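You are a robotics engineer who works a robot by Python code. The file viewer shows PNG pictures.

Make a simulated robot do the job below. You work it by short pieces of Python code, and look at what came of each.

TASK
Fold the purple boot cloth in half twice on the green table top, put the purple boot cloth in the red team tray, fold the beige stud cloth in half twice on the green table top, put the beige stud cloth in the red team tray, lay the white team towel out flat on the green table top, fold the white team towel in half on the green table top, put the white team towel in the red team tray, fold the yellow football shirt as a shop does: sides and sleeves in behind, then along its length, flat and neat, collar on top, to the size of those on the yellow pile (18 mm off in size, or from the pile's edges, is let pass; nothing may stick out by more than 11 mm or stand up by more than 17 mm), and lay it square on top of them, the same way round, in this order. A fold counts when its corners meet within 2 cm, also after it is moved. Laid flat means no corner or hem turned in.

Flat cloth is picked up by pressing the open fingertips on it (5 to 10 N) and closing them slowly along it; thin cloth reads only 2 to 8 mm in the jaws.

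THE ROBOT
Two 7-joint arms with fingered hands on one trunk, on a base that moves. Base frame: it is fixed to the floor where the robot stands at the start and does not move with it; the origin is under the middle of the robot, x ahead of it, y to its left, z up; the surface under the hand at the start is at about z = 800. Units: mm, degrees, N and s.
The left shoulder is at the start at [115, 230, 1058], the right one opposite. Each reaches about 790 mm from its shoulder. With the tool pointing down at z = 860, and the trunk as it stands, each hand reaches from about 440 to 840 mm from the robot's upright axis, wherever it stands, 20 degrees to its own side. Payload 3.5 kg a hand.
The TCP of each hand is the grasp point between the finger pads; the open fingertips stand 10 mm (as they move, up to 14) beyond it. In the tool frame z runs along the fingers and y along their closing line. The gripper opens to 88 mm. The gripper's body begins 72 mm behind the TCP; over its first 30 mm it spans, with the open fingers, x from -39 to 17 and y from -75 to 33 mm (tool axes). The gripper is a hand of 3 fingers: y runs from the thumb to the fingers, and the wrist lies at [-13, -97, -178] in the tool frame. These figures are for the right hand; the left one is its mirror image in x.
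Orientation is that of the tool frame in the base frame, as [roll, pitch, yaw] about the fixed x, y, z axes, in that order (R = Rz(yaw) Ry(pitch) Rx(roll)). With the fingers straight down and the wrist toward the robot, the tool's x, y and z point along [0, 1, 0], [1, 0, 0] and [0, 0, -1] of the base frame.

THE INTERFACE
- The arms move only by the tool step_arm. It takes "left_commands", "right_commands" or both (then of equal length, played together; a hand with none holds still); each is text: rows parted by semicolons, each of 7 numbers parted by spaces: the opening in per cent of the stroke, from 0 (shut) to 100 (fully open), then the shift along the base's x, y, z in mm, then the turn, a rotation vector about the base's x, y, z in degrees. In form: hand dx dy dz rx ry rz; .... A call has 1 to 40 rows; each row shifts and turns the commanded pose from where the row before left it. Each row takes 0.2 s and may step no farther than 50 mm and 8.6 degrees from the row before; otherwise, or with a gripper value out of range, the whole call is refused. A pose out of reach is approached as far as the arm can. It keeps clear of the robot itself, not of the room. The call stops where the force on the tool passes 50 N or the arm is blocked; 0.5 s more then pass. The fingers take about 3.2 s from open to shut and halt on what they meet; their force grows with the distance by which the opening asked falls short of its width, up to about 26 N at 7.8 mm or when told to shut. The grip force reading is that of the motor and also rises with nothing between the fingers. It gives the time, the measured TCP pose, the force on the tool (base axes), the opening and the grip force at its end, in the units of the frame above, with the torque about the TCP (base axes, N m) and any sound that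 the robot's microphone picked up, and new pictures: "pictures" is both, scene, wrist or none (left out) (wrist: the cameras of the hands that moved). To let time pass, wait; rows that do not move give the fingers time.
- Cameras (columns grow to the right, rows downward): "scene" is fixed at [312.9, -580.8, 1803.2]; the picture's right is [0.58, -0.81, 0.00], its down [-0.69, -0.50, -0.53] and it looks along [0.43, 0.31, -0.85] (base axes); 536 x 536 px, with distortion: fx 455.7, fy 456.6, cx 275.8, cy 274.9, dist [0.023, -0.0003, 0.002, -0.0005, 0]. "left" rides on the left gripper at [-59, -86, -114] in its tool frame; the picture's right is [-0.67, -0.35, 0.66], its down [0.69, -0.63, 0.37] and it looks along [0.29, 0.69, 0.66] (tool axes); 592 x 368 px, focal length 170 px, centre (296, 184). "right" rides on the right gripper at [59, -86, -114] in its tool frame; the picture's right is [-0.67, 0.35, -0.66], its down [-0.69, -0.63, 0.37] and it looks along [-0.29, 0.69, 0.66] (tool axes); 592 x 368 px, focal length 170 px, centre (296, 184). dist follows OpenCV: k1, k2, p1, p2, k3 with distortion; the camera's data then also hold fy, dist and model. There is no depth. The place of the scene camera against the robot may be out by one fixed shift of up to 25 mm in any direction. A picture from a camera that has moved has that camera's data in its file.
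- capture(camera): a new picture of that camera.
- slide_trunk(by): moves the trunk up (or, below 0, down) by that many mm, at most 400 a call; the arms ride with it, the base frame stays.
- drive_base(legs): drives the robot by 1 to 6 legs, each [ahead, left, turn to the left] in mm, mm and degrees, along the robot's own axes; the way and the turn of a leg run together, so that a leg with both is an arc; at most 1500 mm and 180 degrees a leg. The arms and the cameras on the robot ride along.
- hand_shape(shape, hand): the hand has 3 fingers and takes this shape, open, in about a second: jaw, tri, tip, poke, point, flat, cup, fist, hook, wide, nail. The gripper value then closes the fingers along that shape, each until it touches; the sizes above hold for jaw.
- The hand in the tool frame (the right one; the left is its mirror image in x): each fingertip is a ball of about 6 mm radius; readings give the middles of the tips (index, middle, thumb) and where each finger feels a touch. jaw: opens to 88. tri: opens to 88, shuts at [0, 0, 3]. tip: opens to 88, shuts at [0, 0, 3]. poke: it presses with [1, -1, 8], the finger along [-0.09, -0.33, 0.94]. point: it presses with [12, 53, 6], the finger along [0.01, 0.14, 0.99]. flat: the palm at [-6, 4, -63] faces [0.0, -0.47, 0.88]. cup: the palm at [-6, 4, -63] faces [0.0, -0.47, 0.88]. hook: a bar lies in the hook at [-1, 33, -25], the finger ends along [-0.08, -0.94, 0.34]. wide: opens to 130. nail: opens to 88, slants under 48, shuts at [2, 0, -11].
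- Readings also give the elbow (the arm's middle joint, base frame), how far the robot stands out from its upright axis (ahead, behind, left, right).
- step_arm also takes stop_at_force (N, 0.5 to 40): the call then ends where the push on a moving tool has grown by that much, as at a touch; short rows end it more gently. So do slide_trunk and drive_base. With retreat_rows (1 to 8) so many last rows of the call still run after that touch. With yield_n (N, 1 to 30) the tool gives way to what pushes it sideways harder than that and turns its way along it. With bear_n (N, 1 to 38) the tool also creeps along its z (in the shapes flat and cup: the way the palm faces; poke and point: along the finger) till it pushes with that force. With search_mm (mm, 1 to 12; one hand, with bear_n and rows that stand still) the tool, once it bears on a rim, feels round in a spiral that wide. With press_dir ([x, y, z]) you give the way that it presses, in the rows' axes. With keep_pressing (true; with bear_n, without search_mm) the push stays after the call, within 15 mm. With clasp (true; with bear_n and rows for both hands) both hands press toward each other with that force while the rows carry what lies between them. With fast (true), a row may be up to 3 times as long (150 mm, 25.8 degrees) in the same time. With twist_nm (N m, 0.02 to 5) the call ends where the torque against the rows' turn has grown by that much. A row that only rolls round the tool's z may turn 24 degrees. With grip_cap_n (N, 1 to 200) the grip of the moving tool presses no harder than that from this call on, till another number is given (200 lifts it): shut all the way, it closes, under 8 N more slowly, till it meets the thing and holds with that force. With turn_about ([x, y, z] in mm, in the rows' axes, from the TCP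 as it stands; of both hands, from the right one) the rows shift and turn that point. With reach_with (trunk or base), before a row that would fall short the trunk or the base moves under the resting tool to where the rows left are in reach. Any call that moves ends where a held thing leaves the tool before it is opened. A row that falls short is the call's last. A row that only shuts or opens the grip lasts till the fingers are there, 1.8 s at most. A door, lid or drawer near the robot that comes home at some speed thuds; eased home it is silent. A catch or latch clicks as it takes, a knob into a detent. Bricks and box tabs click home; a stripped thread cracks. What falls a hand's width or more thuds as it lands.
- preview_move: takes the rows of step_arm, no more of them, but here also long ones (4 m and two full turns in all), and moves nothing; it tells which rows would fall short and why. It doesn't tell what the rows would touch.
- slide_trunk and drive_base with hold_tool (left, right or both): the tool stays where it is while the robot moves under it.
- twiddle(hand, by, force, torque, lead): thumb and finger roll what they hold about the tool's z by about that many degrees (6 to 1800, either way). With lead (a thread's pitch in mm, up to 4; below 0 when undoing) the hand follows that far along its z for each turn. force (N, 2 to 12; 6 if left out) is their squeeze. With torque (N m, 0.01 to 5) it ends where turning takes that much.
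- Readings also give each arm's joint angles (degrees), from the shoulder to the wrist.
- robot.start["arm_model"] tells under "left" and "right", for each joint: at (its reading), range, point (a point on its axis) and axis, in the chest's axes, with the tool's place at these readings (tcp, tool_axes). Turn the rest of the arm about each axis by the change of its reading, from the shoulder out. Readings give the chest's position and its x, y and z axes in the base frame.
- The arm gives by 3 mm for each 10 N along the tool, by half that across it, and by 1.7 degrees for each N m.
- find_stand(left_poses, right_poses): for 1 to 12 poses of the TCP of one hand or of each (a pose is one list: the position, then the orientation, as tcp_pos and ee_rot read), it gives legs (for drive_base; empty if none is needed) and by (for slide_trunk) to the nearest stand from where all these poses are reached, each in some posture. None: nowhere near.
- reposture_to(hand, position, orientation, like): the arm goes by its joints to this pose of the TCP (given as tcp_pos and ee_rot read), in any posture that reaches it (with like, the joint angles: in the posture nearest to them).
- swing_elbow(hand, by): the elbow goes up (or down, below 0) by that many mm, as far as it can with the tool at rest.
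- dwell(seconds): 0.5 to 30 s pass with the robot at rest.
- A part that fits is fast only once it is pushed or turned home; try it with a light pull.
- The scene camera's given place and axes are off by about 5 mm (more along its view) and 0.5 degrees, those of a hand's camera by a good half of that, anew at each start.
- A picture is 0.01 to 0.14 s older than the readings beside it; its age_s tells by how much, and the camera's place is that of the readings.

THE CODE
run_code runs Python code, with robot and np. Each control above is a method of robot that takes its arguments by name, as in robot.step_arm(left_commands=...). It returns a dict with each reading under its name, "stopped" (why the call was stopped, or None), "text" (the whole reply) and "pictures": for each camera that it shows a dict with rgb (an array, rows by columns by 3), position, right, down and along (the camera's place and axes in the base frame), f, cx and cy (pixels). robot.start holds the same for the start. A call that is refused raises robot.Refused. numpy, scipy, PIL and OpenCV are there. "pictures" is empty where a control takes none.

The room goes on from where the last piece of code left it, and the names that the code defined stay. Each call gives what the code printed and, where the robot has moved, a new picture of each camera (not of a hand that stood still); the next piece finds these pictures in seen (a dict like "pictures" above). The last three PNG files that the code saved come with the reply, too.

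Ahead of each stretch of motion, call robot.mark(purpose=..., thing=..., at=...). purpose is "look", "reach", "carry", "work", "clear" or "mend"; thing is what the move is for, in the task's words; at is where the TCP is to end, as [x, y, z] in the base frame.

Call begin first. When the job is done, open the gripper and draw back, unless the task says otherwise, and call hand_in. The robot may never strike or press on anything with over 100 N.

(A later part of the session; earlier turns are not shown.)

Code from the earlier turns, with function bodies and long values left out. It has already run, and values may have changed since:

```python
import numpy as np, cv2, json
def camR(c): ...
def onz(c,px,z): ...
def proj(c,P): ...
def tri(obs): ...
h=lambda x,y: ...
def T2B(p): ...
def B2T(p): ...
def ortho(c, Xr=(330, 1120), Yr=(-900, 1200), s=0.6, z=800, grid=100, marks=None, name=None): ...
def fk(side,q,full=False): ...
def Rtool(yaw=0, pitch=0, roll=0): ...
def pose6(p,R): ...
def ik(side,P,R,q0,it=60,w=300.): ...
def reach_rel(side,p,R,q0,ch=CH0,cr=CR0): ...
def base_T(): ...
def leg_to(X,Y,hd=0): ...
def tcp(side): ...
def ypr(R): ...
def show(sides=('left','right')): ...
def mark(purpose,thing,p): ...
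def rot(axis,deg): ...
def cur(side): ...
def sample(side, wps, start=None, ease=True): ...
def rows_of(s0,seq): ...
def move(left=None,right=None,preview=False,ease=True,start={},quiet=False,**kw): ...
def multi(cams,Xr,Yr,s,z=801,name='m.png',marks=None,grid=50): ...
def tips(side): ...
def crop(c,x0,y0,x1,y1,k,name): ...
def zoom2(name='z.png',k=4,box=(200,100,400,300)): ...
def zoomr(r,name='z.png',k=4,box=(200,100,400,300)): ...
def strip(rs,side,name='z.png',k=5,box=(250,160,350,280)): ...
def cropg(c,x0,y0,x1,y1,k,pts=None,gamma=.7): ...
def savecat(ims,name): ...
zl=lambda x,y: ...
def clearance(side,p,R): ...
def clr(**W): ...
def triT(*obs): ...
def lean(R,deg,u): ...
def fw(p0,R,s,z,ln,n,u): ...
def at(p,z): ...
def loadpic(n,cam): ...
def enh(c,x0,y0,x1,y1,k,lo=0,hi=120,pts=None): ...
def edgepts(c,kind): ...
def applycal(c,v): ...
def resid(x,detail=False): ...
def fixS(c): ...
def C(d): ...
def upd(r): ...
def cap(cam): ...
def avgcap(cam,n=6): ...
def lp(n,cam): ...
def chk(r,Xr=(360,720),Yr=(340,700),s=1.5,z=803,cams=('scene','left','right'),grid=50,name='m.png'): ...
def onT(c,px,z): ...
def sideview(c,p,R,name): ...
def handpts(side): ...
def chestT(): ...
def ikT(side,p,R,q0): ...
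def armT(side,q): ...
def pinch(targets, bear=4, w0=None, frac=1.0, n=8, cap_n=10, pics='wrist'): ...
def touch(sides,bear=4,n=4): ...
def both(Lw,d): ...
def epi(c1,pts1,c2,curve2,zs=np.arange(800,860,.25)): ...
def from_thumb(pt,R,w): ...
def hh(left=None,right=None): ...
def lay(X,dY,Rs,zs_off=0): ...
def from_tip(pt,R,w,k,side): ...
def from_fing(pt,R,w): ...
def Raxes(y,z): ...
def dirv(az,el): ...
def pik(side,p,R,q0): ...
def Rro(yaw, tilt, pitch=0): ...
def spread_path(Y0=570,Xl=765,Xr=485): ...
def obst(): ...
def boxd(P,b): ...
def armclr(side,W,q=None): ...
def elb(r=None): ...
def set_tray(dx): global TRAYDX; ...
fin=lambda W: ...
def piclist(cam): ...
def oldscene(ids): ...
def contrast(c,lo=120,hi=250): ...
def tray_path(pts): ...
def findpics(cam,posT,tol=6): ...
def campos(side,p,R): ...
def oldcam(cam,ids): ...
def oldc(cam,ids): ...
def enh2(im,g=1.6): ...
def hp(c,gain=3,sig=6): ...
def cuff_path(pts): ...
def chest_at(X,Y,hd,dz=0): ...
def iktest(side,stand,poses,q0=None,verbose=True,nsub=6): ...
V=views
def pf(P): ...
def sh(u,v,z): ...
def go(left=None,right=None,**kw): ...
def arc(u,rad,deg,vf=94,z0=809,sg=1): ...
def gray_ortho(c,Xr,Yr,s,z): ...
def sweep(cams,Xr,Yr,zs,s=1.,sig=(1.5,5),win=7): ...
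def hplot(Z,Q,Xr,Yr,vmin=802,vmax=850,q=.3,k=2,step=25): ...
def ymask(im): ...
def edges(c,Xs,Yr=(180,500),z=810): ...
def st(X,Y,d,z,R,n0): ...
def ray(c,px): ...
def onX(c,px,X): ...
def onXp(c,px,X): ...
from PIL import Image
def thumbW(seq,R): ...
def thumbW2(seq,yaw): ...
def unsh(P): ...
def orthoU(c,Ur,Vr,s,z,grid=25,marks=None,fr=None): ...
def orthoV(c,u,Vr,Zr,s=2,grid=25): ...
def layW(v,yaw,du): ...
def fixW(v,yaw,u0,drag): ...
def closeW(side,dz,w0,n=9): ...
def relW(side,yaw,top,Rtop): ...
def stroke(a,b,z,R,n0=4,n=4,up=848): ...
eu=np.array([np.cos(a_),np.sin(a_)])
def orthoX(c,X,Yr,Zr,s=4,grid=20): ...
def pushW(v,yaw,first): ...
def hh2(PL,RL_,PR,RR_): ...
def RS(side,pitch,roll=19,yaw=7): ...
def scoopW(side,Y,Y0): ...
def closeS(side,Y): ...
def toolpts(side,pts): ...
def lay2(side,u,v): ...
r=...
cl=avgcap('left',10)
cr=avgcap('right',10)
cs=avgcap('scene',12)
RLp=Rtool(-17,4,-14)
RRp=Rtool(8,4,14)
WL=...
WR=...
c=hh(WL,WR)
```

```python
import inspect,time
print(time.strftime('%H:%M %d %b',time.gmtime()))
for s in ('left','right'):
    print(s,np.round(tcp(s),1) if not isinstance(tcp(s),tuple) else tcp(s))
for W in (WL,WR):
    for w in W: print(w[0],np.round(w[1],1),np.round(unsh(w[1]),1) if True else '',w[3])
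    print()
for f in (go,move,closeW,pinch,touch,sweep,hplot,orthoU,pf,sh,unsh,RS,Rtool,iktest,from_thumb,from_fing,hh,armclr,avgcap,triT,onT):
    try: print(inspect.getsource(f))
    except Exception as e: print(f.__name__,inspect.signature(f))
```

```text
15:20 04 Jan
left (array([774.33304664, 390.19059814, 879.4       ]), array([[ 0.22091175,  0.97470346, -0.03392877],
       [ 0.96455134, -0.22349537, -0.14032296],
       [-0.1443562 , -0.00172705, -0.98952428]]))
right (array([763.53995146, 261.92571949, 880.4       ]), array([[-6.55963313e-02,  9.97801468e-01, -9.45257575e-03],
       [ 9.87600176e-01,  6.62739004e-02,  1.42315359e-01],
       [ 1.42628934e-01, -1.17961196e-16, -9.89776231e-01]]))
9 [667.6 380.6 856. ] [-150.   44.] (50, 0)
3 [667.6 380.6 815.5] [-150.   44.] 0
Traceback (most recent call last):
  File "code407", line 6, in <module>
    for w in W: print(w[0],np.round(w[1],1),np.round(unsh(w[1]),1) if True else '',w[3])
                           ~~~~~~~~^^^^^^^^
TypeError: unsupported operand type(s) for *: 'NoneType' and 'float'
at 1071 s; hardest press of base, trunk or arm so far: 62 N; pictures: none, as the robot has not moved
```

```python
for W in (WL,WR):
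    for w in W: print(w[0],None if w[1] is None else (np.round(w[1],1),np.round(unsh(w[1]),1)),w[3])
    print()
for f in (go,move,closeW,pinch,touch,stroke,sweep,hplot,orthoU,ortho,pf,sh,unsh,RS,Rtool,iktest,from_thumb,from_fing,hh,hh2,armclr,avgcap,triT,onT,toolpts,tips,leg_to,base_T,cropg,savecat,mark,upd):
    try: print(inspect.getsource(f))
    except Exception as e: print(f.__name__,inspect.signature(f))
```

```text
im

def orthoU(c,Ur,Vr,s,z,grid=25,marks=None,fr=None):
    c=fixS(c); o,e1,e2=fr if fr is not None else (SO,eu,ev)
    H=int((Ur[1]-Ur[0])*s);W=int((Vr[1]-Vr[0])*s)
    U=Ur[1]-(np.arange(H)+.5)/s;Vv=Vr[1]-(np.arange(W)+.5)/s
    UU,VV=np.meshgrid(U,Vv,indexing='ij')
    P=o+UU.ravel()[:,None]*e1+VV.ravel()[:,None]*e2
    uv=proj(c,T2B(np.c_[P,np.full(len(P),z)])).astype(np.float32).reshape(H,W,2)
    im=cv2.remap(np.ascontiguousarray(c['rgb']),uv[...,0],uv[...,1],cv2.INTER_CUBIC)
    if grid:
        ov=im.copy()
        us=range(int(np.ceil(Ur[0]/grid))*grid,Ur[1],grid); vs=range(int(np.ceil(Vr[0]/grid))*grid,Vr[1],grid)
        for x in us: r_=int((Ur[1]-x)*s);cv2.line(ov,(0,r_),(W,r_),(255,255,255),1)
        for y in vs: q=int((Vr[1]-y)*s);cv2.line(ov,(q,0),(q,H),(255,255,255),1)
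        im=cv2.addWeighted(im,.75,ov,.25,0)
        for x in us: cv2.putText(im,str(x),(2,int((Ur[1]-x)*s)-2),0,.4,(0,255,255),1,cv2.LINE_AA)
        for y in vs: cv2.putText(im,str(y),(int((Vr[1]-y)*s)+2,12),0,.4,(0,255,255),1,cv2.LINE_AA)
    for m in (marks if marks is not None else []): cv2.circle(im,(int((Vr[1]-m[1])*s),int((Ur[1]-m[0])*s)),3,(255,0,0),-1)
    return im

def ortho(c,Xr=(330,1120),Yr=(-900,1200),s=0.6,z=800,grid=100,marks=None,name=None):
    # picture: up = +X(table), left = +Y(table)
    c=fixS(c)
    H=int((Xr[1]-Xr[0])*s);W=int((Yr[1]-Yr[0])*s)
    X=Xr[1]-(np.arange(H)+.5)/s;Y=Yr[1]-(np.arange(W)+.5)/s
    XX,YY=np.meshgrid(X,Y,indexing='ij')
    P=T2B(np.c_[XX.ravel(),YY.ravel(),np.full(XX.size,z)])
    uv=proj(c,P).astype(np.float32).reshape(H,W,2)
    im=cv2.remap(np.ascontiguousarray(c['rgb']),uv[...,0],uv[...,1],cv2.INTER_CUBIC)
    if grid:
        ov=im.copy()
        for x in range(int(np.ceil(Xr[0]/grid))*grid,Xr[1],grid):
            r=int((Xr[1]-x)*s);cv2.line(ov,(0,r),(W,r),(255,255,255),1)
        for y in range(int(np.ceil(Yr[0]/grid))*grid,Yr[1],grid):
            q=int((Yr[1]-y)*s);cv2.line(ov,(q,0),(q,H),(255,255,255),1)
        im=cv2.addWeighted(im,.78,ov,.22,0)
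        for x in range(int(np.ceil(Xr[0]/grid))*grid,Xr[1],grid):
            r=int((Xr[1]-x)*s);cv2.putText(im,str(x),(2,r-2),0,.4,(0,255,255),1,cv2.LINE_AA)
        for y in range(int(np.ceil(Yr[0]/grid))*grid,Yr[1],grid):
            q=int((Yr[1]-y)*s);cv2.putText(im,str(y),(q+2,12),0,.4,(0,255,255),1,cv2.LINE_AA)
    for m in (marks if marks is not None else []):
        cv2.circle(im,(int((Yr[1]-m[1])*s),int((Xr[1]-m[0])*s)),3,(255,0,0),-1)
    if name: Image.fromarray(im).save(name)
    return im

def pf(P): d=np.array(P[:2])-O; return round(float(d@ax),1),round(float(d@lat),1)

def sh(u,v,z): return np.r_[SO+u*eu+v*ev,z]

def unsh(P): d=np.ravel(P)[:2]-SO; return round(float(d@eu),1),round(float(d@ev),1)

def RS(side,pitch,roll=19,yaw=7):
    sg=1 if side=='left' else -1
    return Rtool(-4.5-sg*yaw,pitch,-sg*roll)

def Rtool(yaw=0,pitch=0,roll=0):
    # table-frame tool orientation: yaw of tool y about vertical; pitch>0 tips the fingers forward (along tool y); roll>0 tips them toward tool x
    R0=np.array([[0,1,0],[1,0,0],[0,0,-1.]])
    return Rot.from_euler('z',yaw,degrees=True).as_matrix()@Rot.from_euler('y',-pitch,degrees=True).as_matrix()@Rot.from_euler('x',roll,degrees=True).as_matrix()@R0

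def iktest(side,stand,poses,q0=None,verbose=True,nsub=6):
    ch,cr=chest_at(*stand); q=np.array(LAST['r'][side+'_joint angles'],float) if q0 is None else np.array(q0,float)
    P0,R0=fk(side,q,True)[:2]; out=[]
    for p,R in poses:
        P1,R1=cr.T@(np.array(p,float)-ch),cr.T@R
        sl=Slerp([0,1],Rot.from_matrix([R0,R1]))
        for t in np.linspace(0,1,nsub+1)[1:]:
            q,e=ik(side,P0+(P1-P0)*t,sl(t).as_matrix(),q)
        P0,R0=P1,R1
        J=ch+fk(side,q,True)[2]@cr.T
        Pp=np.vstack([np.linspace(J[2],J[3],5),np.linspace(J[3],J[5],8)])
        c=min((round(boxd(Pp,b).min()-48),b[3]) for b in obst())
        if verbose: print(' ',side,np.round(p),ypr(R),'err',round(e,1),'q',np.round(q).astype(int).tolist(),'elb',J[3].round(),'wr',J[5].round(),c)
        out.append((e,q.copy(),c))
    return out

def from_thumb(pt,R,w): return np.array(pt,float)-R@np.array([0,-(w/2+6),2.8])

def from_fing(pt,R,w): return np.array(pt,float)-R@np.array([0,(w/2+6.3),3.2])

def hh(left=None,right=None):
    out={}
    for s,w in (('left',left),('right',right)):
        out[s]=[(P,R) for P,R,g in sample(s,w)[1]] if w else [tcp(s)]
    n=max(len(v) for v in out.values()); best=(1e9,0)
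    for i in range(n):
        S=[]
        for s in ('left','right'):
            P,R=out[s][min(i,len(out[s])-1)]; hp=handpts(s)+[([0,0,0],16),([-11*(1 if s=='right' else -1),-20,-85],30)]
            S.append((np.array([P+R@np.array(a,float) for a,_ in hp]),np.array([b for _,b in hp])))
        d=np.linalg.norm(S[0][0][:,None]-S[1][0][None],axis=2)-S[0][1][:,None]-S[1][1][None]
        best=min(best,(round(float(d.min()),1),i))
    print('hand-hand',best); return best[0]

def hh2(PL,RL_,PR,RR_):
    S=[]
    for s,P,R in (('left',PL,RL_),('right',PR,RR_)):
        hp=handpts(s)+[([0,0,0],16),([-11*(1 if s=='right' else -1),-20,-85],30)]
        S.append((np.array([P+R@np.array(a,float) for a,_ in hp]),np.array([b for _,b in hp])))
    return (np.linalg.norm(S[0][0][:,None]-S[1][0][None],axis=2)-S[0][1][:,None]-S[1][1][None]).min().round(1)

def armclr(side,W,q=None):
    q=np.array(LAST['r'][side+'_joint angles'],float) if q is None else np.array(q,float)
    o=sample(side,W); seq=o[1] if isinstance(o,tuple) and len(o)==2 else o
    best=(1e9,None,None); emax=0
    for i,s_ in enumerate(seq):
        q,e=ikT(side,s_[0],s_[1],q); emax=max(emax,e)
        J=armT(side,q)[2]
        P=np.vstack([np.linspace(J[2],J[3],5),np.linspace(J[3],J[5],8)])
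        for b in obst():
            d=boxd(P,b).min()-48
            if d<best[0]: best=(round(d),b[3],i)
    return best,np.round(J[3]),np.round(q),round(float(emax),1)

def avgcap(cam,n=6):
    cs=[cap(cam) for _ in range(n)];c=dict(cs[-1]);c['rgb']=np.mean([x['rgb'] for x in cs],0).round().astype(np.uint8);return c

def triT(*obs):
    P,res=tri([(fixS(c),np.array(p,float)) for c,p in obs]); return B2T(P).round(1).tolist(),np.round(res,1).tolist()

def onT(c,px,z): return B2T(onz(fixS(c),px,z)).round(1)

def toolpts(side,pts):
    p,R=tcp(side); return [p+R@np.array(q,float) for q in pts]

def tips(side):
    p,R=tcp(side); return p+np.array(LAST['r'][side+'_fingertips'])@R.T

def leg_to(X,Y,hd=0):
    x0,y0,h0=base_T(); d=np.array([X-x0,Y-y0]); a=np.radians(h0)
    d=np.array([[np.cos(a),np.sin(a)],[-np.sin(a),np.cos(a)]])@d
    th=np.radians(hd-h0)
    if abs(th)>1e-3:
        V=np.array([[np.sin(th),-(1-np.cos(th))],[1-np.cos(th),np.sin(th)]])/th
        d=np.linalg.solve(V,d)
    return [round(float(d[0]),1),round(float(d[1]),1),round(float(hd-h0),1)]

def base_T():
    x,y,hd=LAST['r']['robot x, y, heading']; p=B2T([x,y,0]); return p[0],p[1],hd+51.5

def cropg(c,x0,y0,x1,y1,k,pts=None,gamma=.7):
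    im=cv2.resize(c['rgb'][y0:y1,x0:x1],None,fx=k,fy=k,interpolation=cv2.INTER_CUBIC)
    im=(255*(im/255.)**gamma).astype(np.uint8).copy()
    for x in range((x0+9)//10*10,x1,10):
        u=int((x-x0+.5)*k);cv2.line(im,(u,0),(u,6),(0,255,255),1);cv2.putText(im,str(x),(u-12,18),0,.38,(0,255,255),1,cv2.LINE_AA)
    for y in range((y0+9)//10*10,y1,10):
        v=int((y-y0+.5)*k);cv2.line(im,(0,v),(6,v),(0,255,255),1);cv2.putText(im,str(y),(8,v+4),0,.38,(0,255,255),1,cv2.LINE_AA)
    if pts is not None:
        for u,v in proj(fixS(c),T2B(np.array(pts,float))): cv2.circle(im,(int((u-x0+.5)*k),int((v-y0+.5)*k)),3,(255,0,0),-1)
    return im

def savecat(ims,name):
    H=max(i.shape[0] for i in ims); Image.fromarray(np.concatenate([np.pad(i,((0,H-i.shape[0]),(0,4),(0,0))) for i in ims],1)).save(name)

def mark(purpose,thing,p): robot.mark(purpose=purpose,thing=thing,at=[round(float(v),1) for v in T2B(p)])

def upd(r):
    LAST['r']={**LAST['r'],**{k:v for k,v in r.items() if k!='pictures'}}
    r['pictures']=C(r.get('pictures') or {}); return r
at 1071 s; hardest press of base, trunk or arm so far: 62 N; pictures: none, as the robot has not moved
```

```python
for W in (WL,WR):
    for w in W: print(w[0],None if w[1] is None else (np.round(w[1],1),np.round(unsh(w[1]),1)),w[3])
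    print()
```

```text
9 (array([667.6, 380.6, 856. ]), array([-150.,   44.])) (50, 0)
3 (array([667.6, 380.6, 815.5]), array([-150.,   44.])) 0
9 None 0
2 (array([671.5, 380.3, 845. ]), array([-146.,   44.])) 0
2 (array([705.8, 381.6, 845. ]), array([-112.,   48.])) 0
3 (array([709.7, 381.3, 815.5]), array([-108.,   48.])) 0
9 None 0
3 (array([718.3, 387.7, 860. ]), array([-100.,   55.])) 0

9 (array([738.3, 284.8, 858. ]), array([-72., -46.])) (50, 0)
3 (array([738.3, 284.8, 819.5]), array([-72., -46.])) 0
6 (array([729.6, 251.4, 819.5]), array([-78., -80.])) 0
2 (array([727.8, 253.5, 850. ]), array([-80., -78.])) 0
4 (array([689.7, 304.7, 850. ]), array([-122.,  -30.])) 0
4 (array([687.7, 304.8, 819.5]), array([-124.,  -30.])) 0
9 (array([671.5, 251.9, 819.5]), array([-136.,  -84.])) 0
3 (array([688.1, 259.6, 860. ]), array([-120.,  -75.])) 0

at 1071 s; hardest press of base, trunk or arm so far: 62 N; pictures: none, as the robot has not moved
```

```python
cS=avgcap('scene',6); cL=avgcap('left',4); cR=avgcap('right',4)
savecat([orthoU(cS,(-290,40),(-140,140),2.5,815),orthoU(cL,(-290,40),(-140,140),2.5,815),orthoU(cR,(-290,40),(-140,140),2.5,815)],'a.png')
savecat([cv2.resize(cL['rgb'],None,fx=1.6,fy=1.6),cv2.resize(cR['rgb'],None,fx=1.6,fy=1.6)],'b2.png')
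savecat([cv2.resize(cS['rgb'],None,fx=2,fy=2)],'c2.png')
```

```text
at 1071 s; hardest press of base, trunk or arm so far: 62 N; pictures: b2.png, c2.png
```

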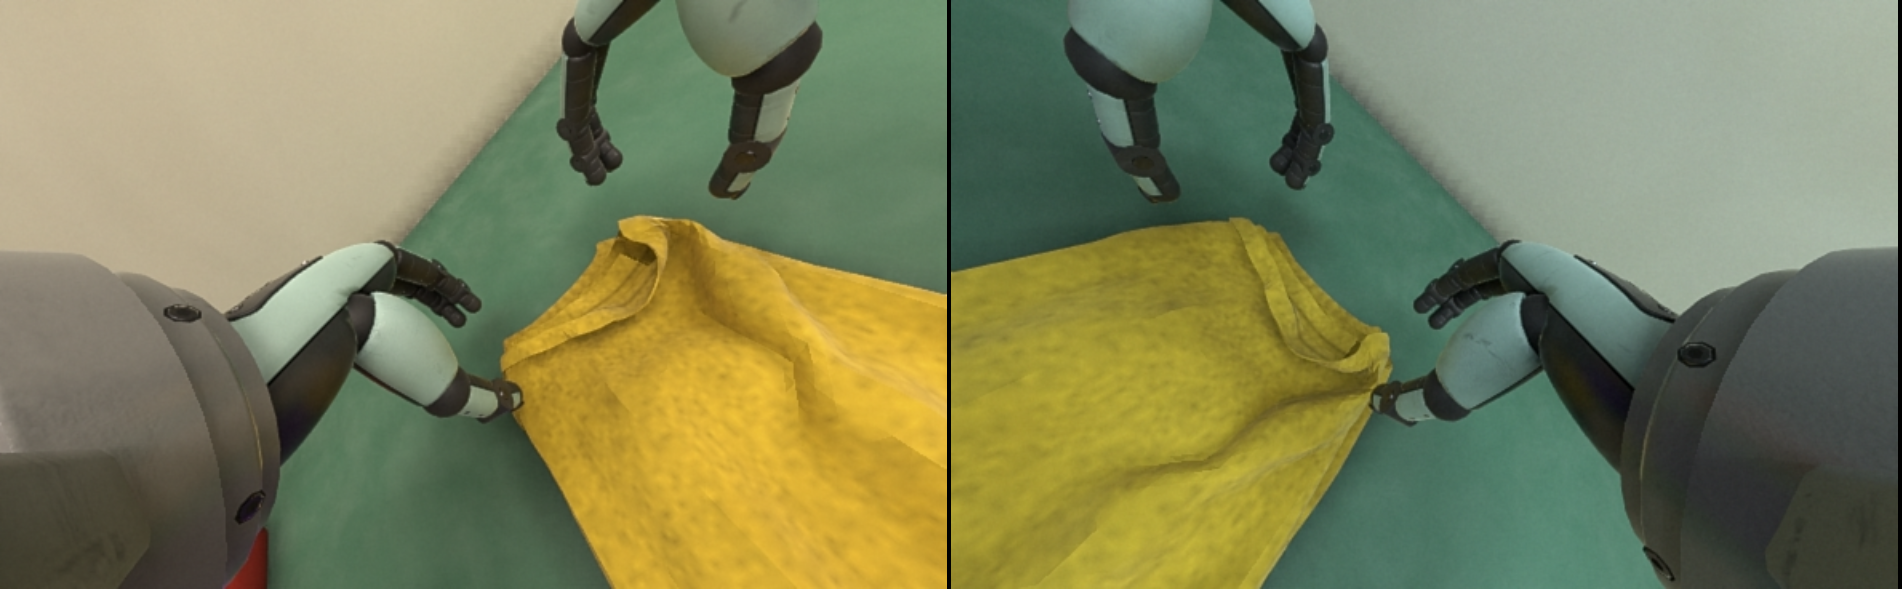

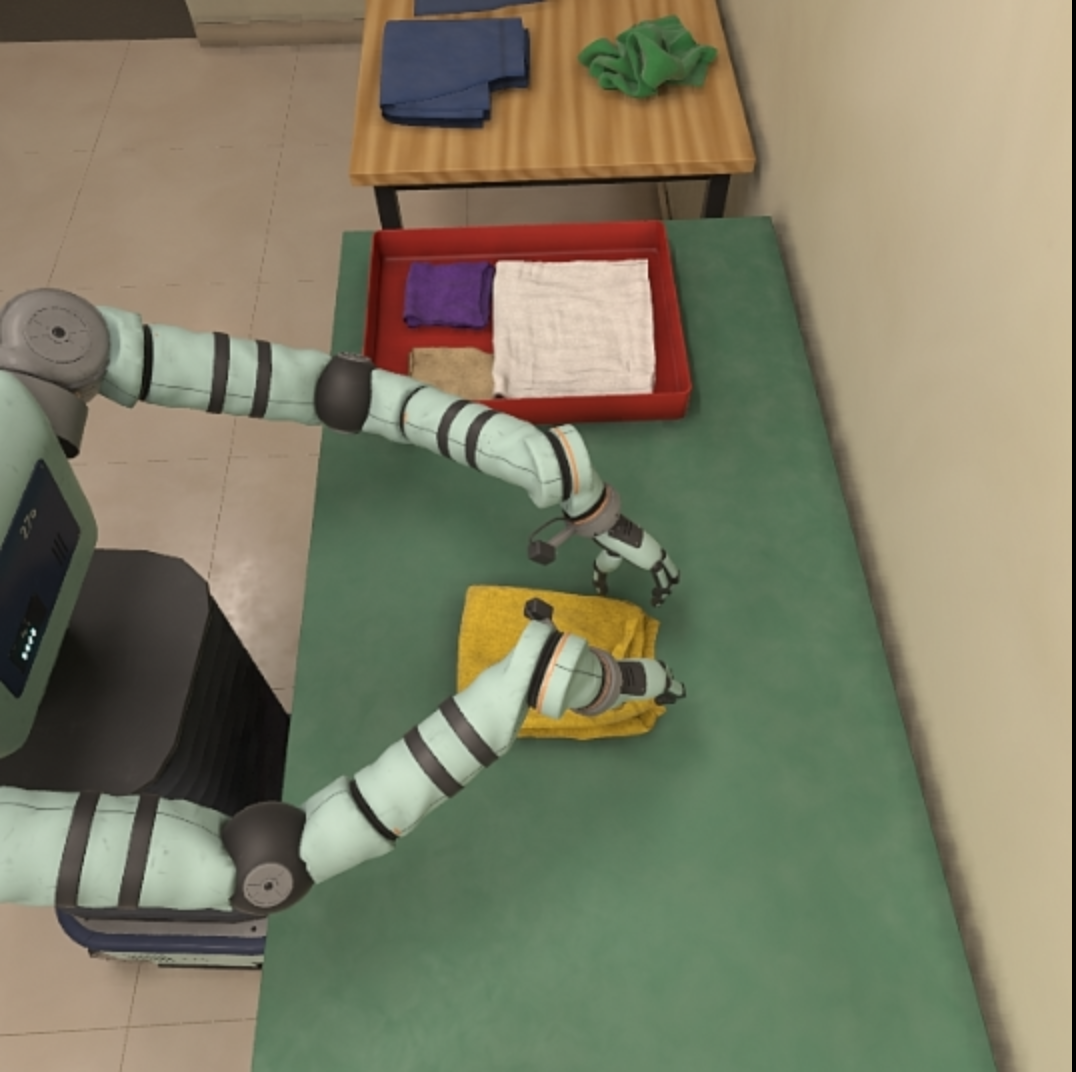

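```python
mark('work','yellow football shirt',sh(-120,-75,860))
r=go(left=WL,right=WR)
elb(r)
```

```text
left forearm clr (51, 'tray', 11) elbow [414. 650. 960.] ikerr 0.8
right forearm clr (80, 'table', 36) elbow [370.  18. 948.] ikerr 0.8
left clearance (30.6, 'table5')
right clearance (34.6, 'table5')
left 40 rows, max step [22.   0.9]
right 40 rows, max step [21.6  0.9]
t 1080.0 stopped None base [ 82.3 327.1  -4.9] chest z 1131.4
  left [718.2 387.7 860.9] ypr [-17.2   4.2 -13.8] w 0.0 gf 5.5 F [-0.8 -2.4  0. ] q [53, 32, -30, 86, 63, -76, 53]
  right [687.5 259.4 860.1] ypr [ 8.   3.9 14. ] w 0.0 gf 3.0 F [-0.5 -0.3  1.3] q [55, 21, -33, 86, 54, -82, 63]
  >> ["left joints allow a turn about the tool's z of: [80.0, -110.0]", "right joints allow a turn about the tool's z of: [100.0, -90.0]", 'hardest press of base, trunk or arm so far: 62 N', 'stops so far: 1']
   elbows [[411.0, 652.0, 962.0], [368.0, 16.0, 948.0]]
   elbows [[411.0, 652.0, 962.0], [368.0, 16.0, 948.0]]
at 1080 s; hardest press of base, trunk or arm so far: 62 N; pictures: scene, right, left
```

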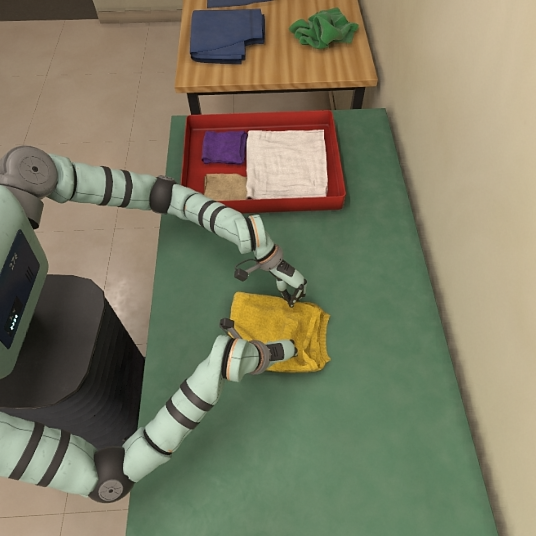

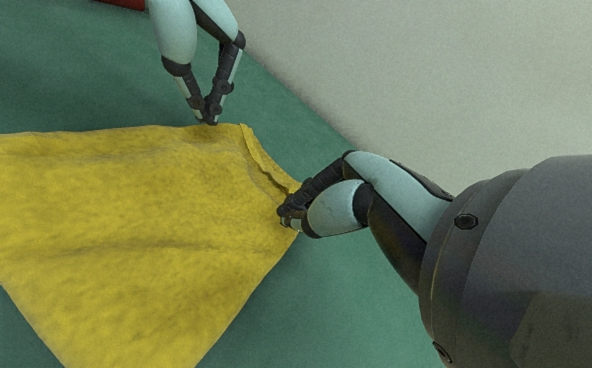

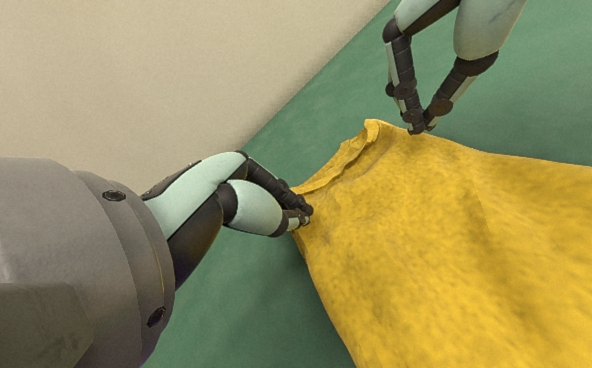

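```python
cS=avgcap('scene',6); cL=avgcap('left',6); cR=avgcap('right',6)
savecat([orthoU(cS,(-290,40),(-140,140),2.3,815),orthoU(cL,(-290,40),(-140,140),2.3,815),orthoU(cR,(-290,40),(-140,140),2.3,815)],'b2.png')
Xr=(540,850);Yr=(200,470)
Z,Q=sweep([cL,cR,cS],Xr,Yr,np.arange(802,850,1.5),s=2,sig=(1.2,5),win=9)
savecat([hplot(Z,Q,Xr,Yr,802,845,k=3,step=20)],'c2.png')
```

```text
at 1080 s; hardest press of base, trunk or arm so far: 62 N; pictures: b2.png, c2.png
```

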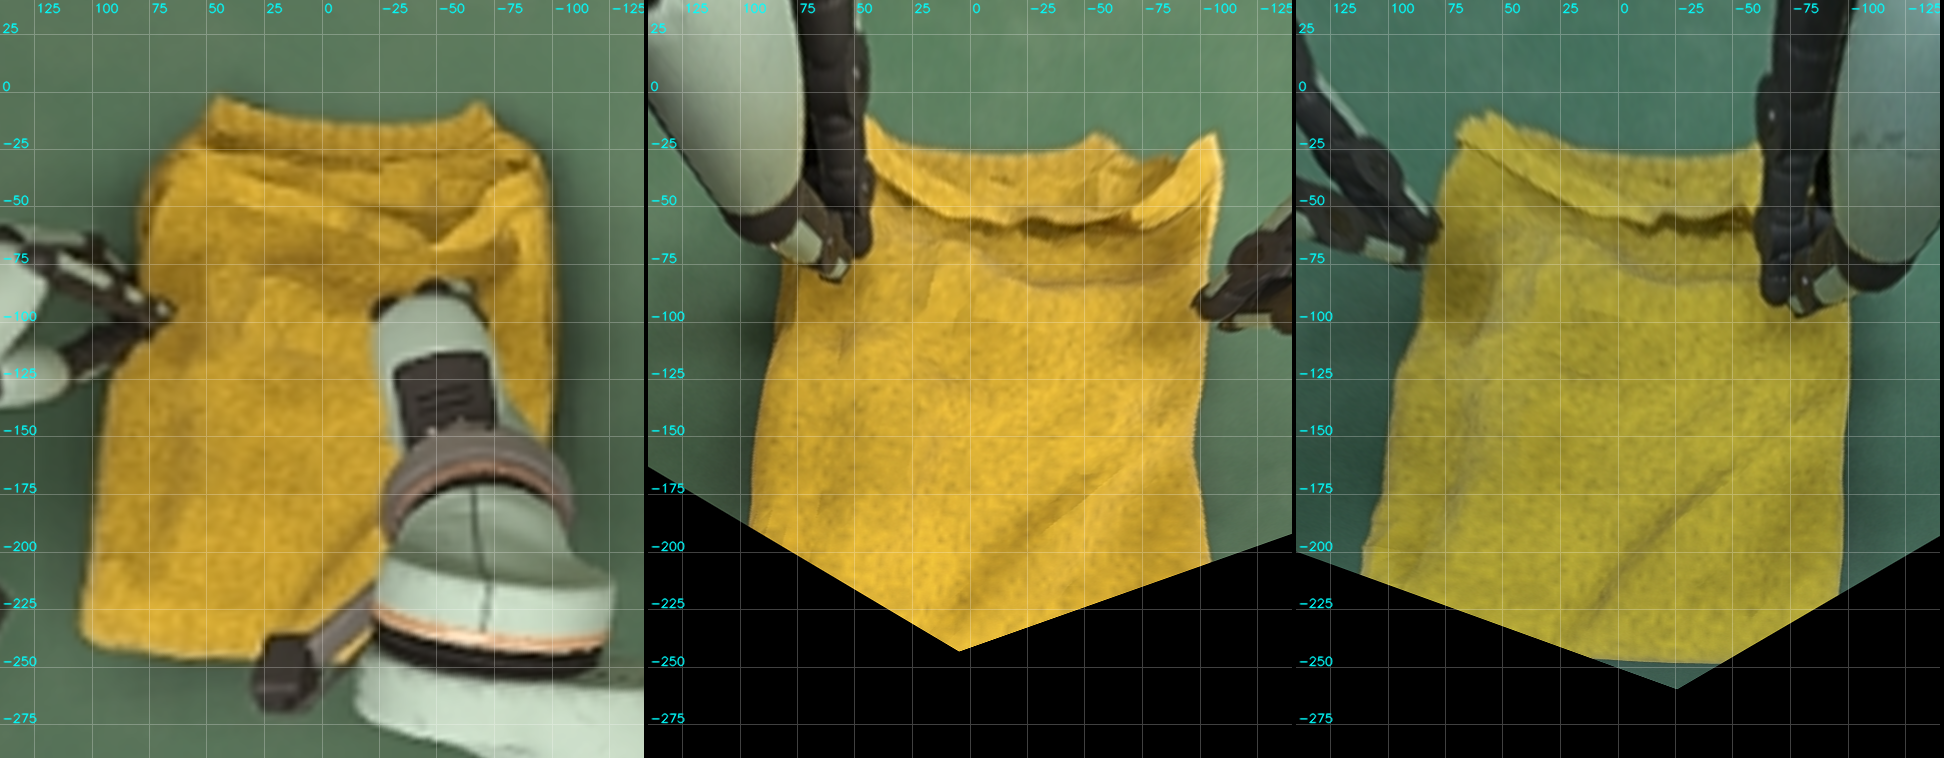

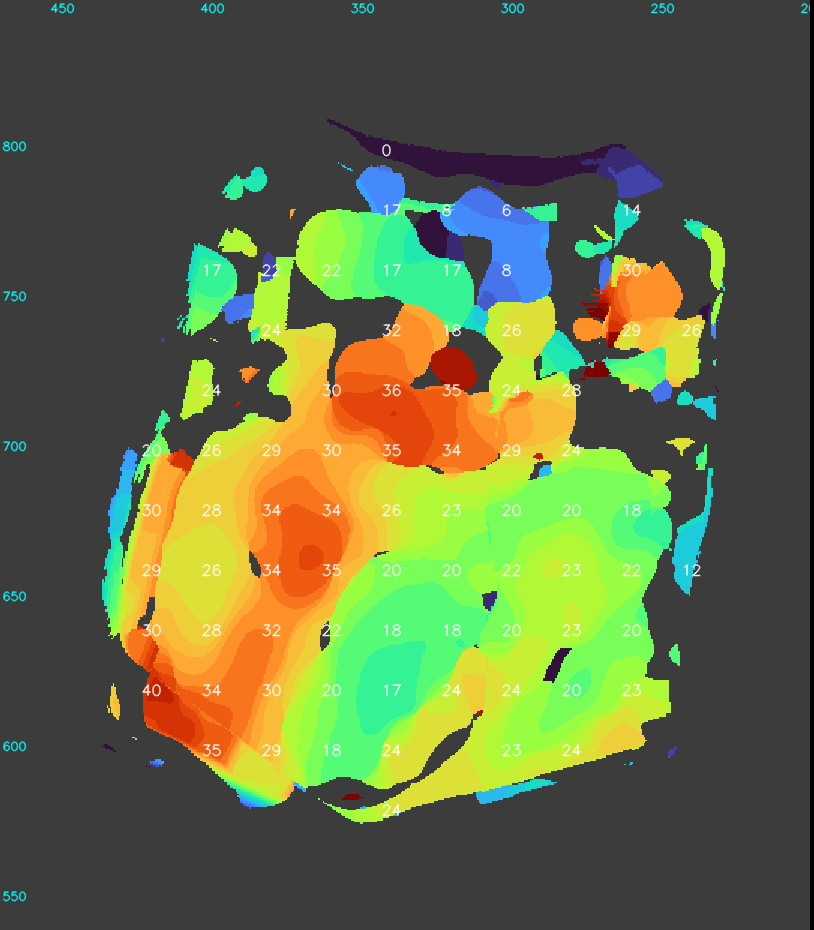

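```python
savecat([cropg(cL,280,100,440,230,6),cropg(cR,200,100,330,250,6)],'b2.png')
savecat([cropg(cS,225,280,345,385,9)],'c2.png')
```

```text
at 1080 s; hardest press of base, trunk or arm so far: 62 N; pictures: b2.png, c2.png
```

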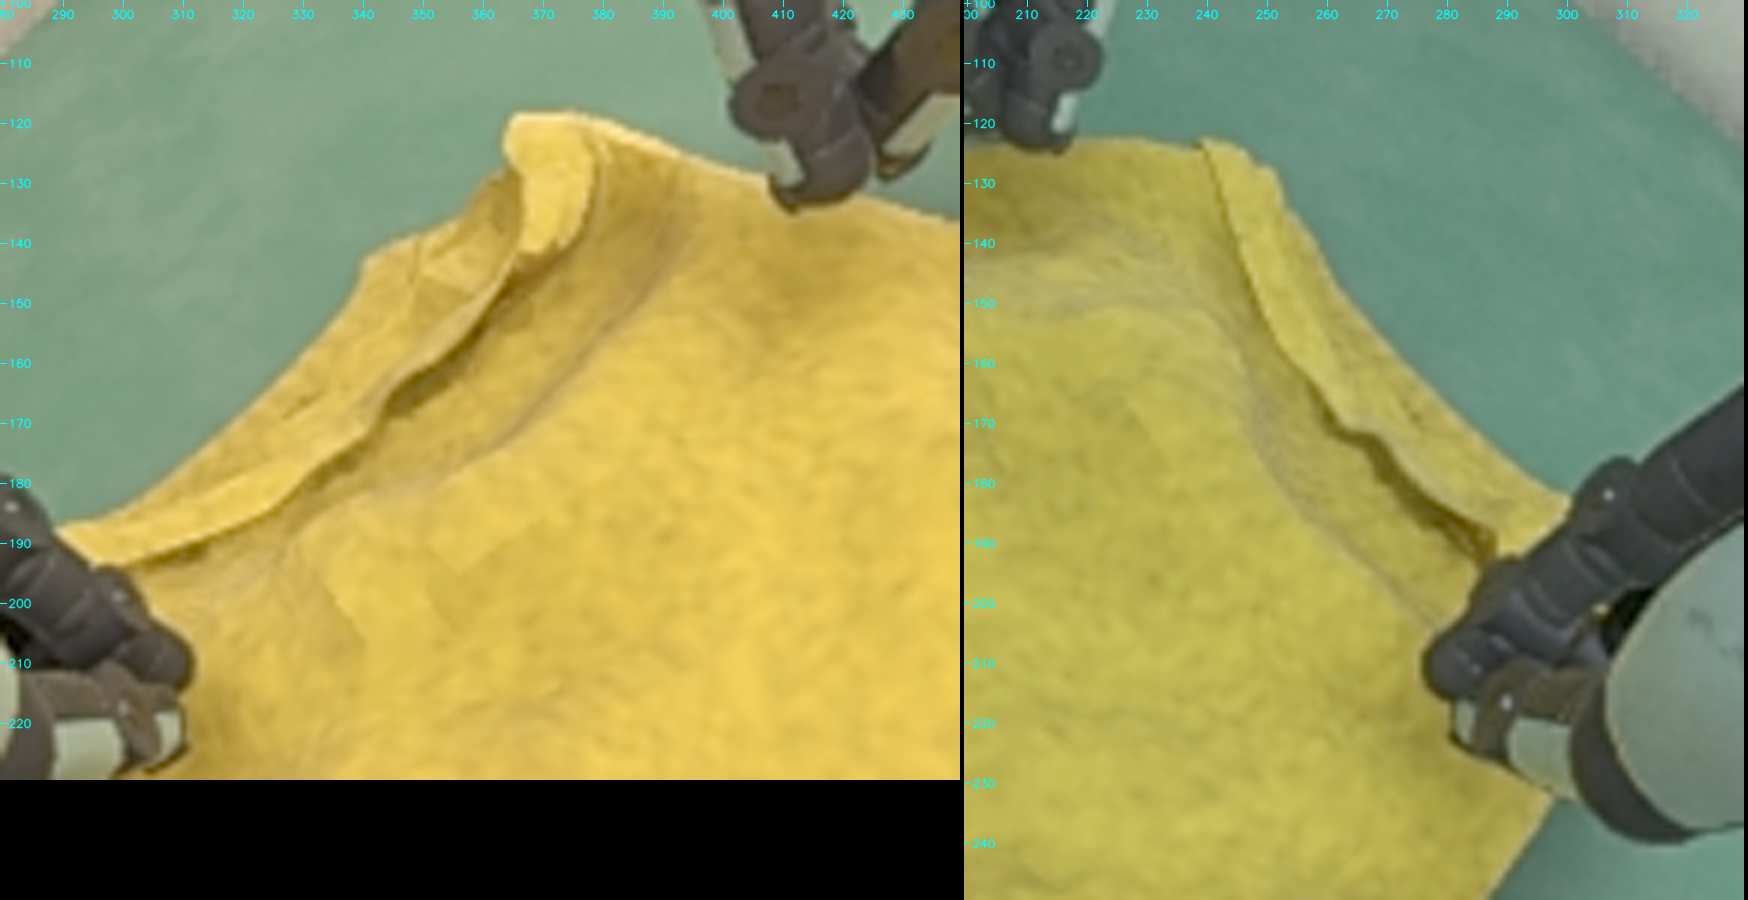

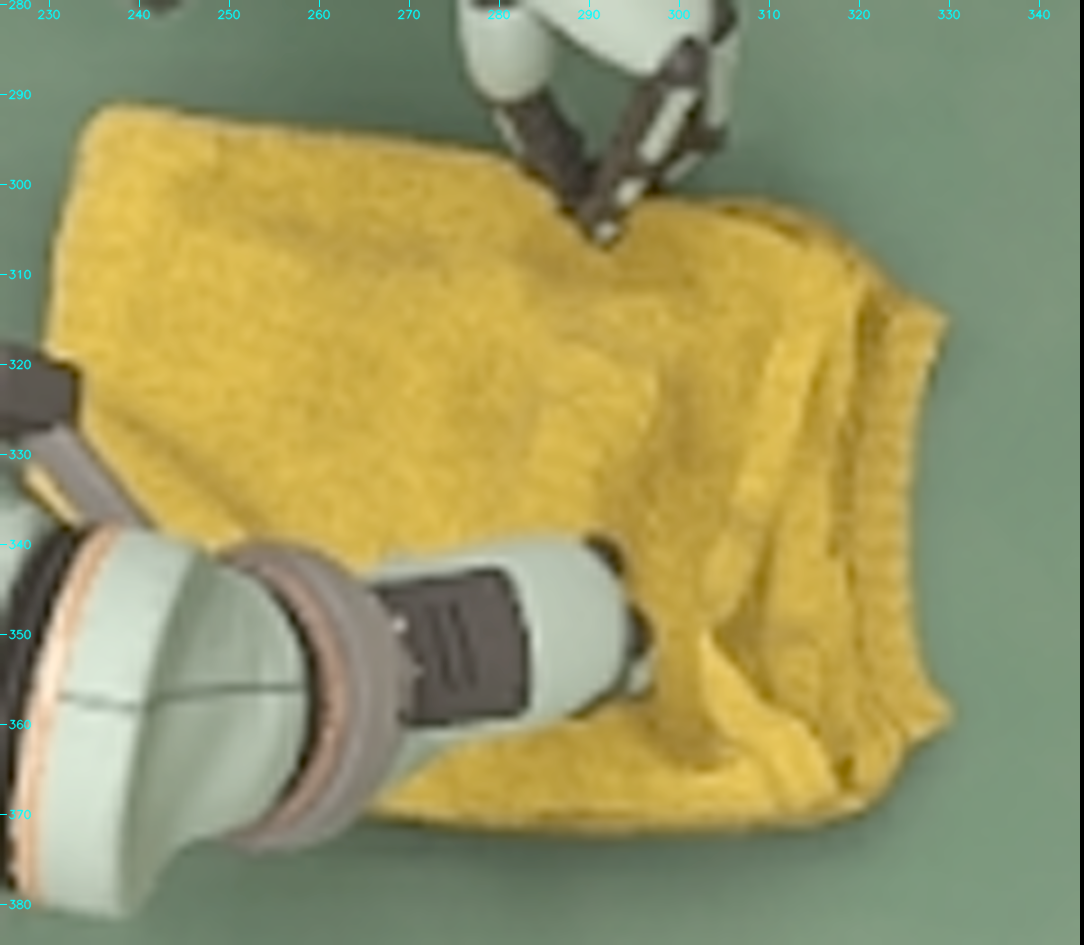

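```python
ims=[]
for cams in ([cL,cR],[cL,cS],[cR,cS]):
    Z,Q=sweep(cams,Xr,Yr,np.arange(802,850,1.5),s=2,sig=(1.2,5),win=9)
    ims.append(hplot(Z,Q,Xr,Yr,802,845,k=2.3,step=20))
savecat(ims,'c2.png')
for c in (cL,cR): print(B2T(c['position']).round(),unsh(B2T(c['position'])))
savecat([cv2.resize(cL['rgb'],None,fx=1.6,fy=1.6),cv2.resize(cR['rgb'],None,fx=1.6,fy=1.6)],'b2.png')
```

```text
[618. 387. 977.] (-199.5, 46.3)
[594. 274. 978.] (-215.4, -68.4)
at 1080 s; hardest press of base, trunk or arm so far: 62 N; pictures: c2.png, b2.png
```

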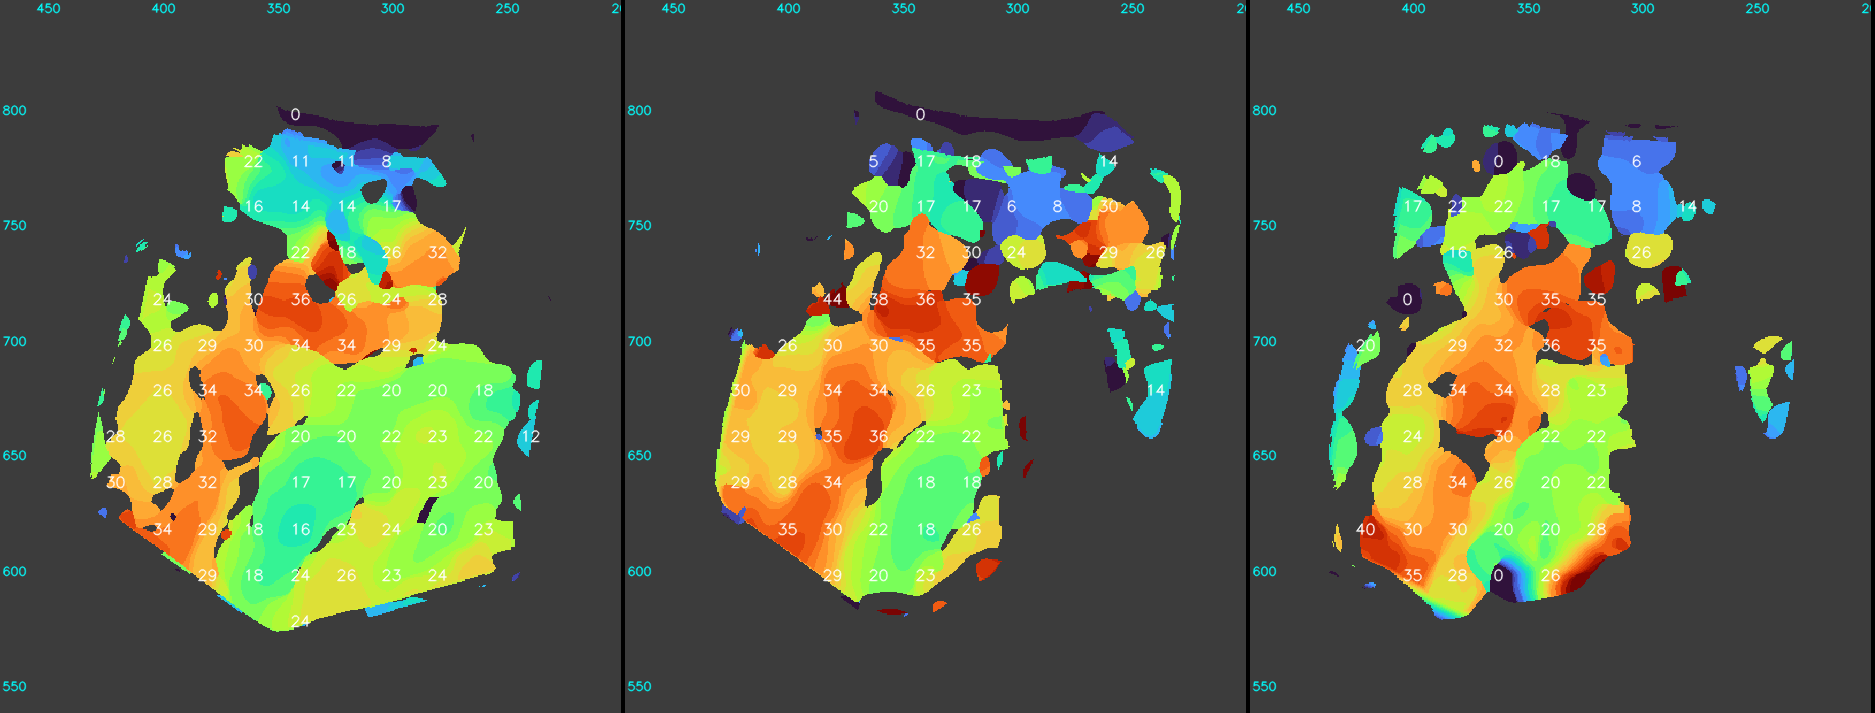

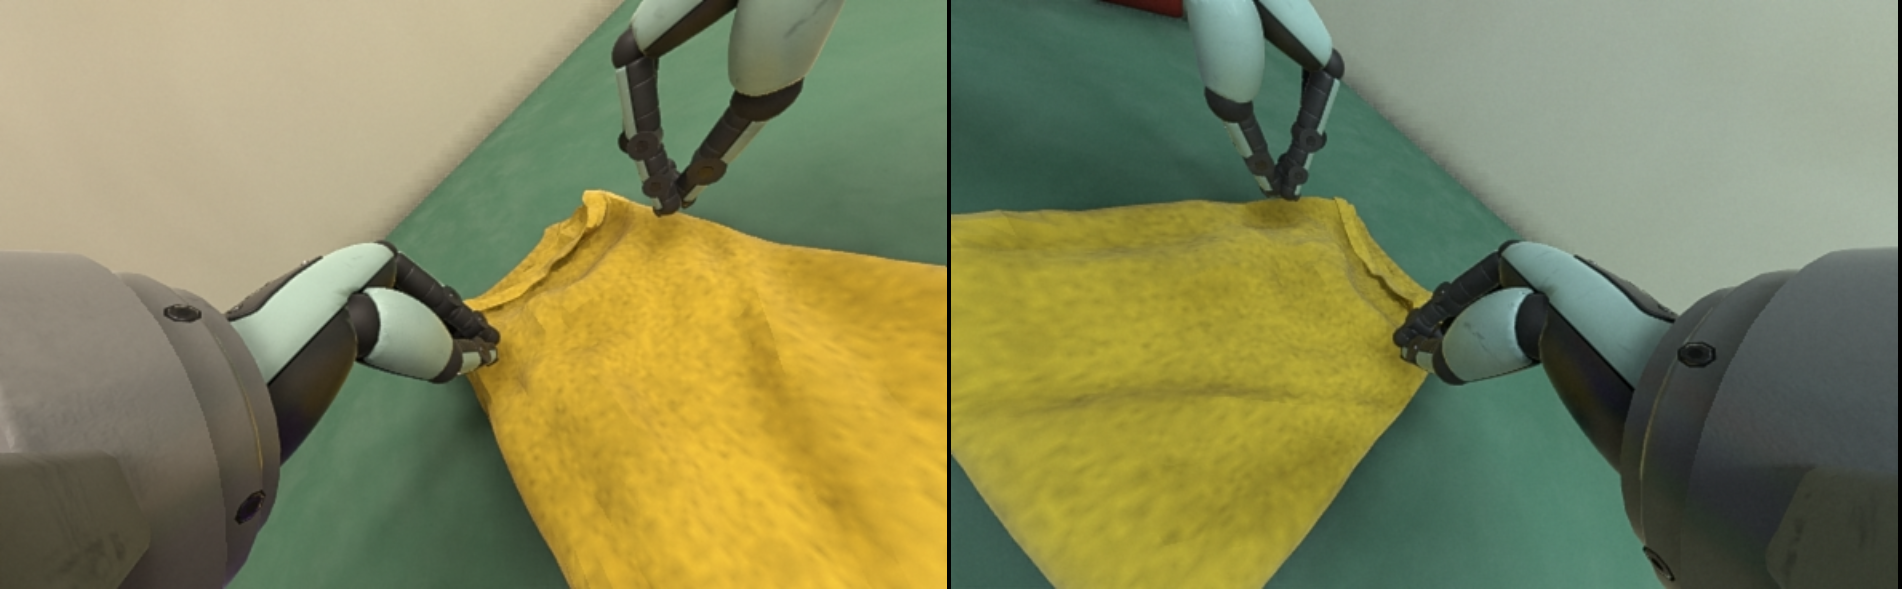

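```python
RLp=Rtool(-4.5-7,0,-8); RRb=Rtool(-4.5+10,4,12)
WL=[(7,sh(-195,78,852),RLp,(0,40)),(3,sh(-195,78,813),RLp,40),(5,None,None,40),(2,sh(-193,78,846),RLp,40),
    (2,sh(-168,75,846),RLp,40),(3,sh(-168,75,813),RLp,40),(5,None,None,40),(2,sh(-165,75,848),RLp,40),(3,sh(-160,75,862),RLp,40)]
WR=[(5,sh(-90,-22,852),RRb,0),(3,sh(-88,-20,819.5),RRb,0),(7,sh(-50,-22,819.5),RRb,0),(2,sh(-50,-24,850),RRb,0),
    (4,sh(-84,-58,850),RRb,0),(3,sh(-82,-58,820),RRb,0),(4,sh(-58,-59,820),RRb,0),(4,sh(-62,-66,866),RRb,0)]
print(hh(WL,WR)); print(armclr('left',WL)); print(armclr('right',WR))
```

```text
hand-hand (32.6, 2)
32.6
((52, 'tray', 26), array([394., 677., 952.]), array([ 48.,  36., -32., 101.,  62., -93.,  72.]), 0.6)
((100, 'table', 0), array([403.,  53., 985.]), array([ 65.,  17., -34.,  66.,  52., -73.,  57.]), 0.9)
at 1080 s; hardest press of base, trunk or arm so far: 62 N; pictures: none, as the robot has not moved
```

```python
mark('work','yellow football shirt',sh(-62,-66,866))
r=go(left=WL,right=WR)
def look3(k=2.3,z=818,Ur=(-290,40),Vr=(-140,140),Xr=(540,850),Yr=(200,470)):
    global cS,cL,cR
    cS=avgcap('scene',6); cL=avgcap('left',6); cR=avgcap('right',6)
    savecat([orthoU(c,Ur,Vr,k,z) for c in (cS,cL,cR)],'b2.png')
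    Z,Q=sweep([cL,cR,cS],Xr,Yr,np.arange(802,850,1.5),s=2,sig=(1.2,5),win=9)
    savecat([hplot(Z,Q,Xr,Yr,802,845,k=3,step=20)],'c2.png')
```

```text
left forearm clr (52, 'tray', 26) elbow [394. 677. 952.] ikerr 0.6
right forearm clr (100, 'table', 0) elbow [403.  53. 985.] ikerr 0.9
left clearance (26.5, 'table5')
right clearance (34.8, 'table5')
left 32 rows, max step [20.8  1.3]
right 32 rows, max step [17.9  0.7]
t 1087.4 stopped None base [ 82.4 327.1  -4.9] chest z 1131.7
  left [659.6 411.8 861.5] ypr [-11.3  -0.1  -7.9] w 39.8 gf 0.1 F [-0.5  0.8 -0.1] q [48, 36, -32, 102, 62, -94, 73]
  right [747.6 264.  865.6] ypr [ 5.7  4.  11.9] w 0.0 gf 3.3 F [ 0.8 -0.5  1.3] q [65, 17, -33, 66, 52, -74, 57]
  >> ["left joints allow a turn about the tool's z of: [140.0, -90.0]", "right joints allow a turn about the tool's z of: [70.0, -60.0]", 'hardest press of base, trunk or arm so far: 62 N', 'stops so far: 1']
   elbows [[392.0, 677.0, 953.0], [401.0, 53.0, 984.0]]
at 1088 s; hardest press of base, trunk or arm so far: 62 N; pictures: scene, right, left
```

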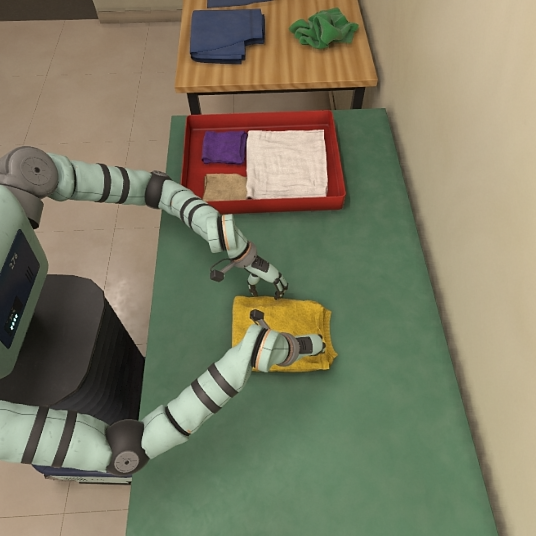

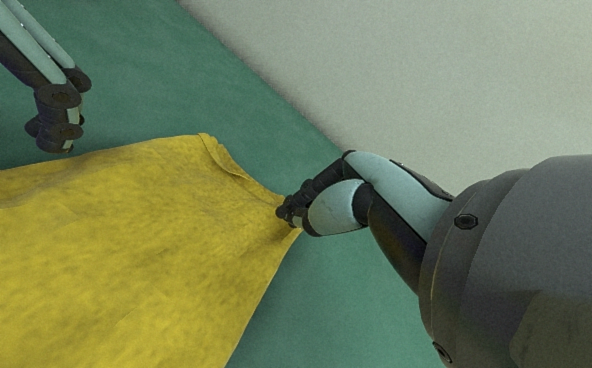

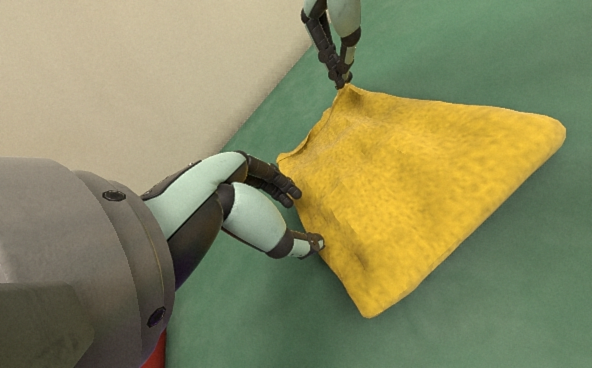

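```python
look3()
```

```text
at 1088 s; hardest press of base, trunk or arm so far: 62 N; pictures: b2.png, c2.png
```

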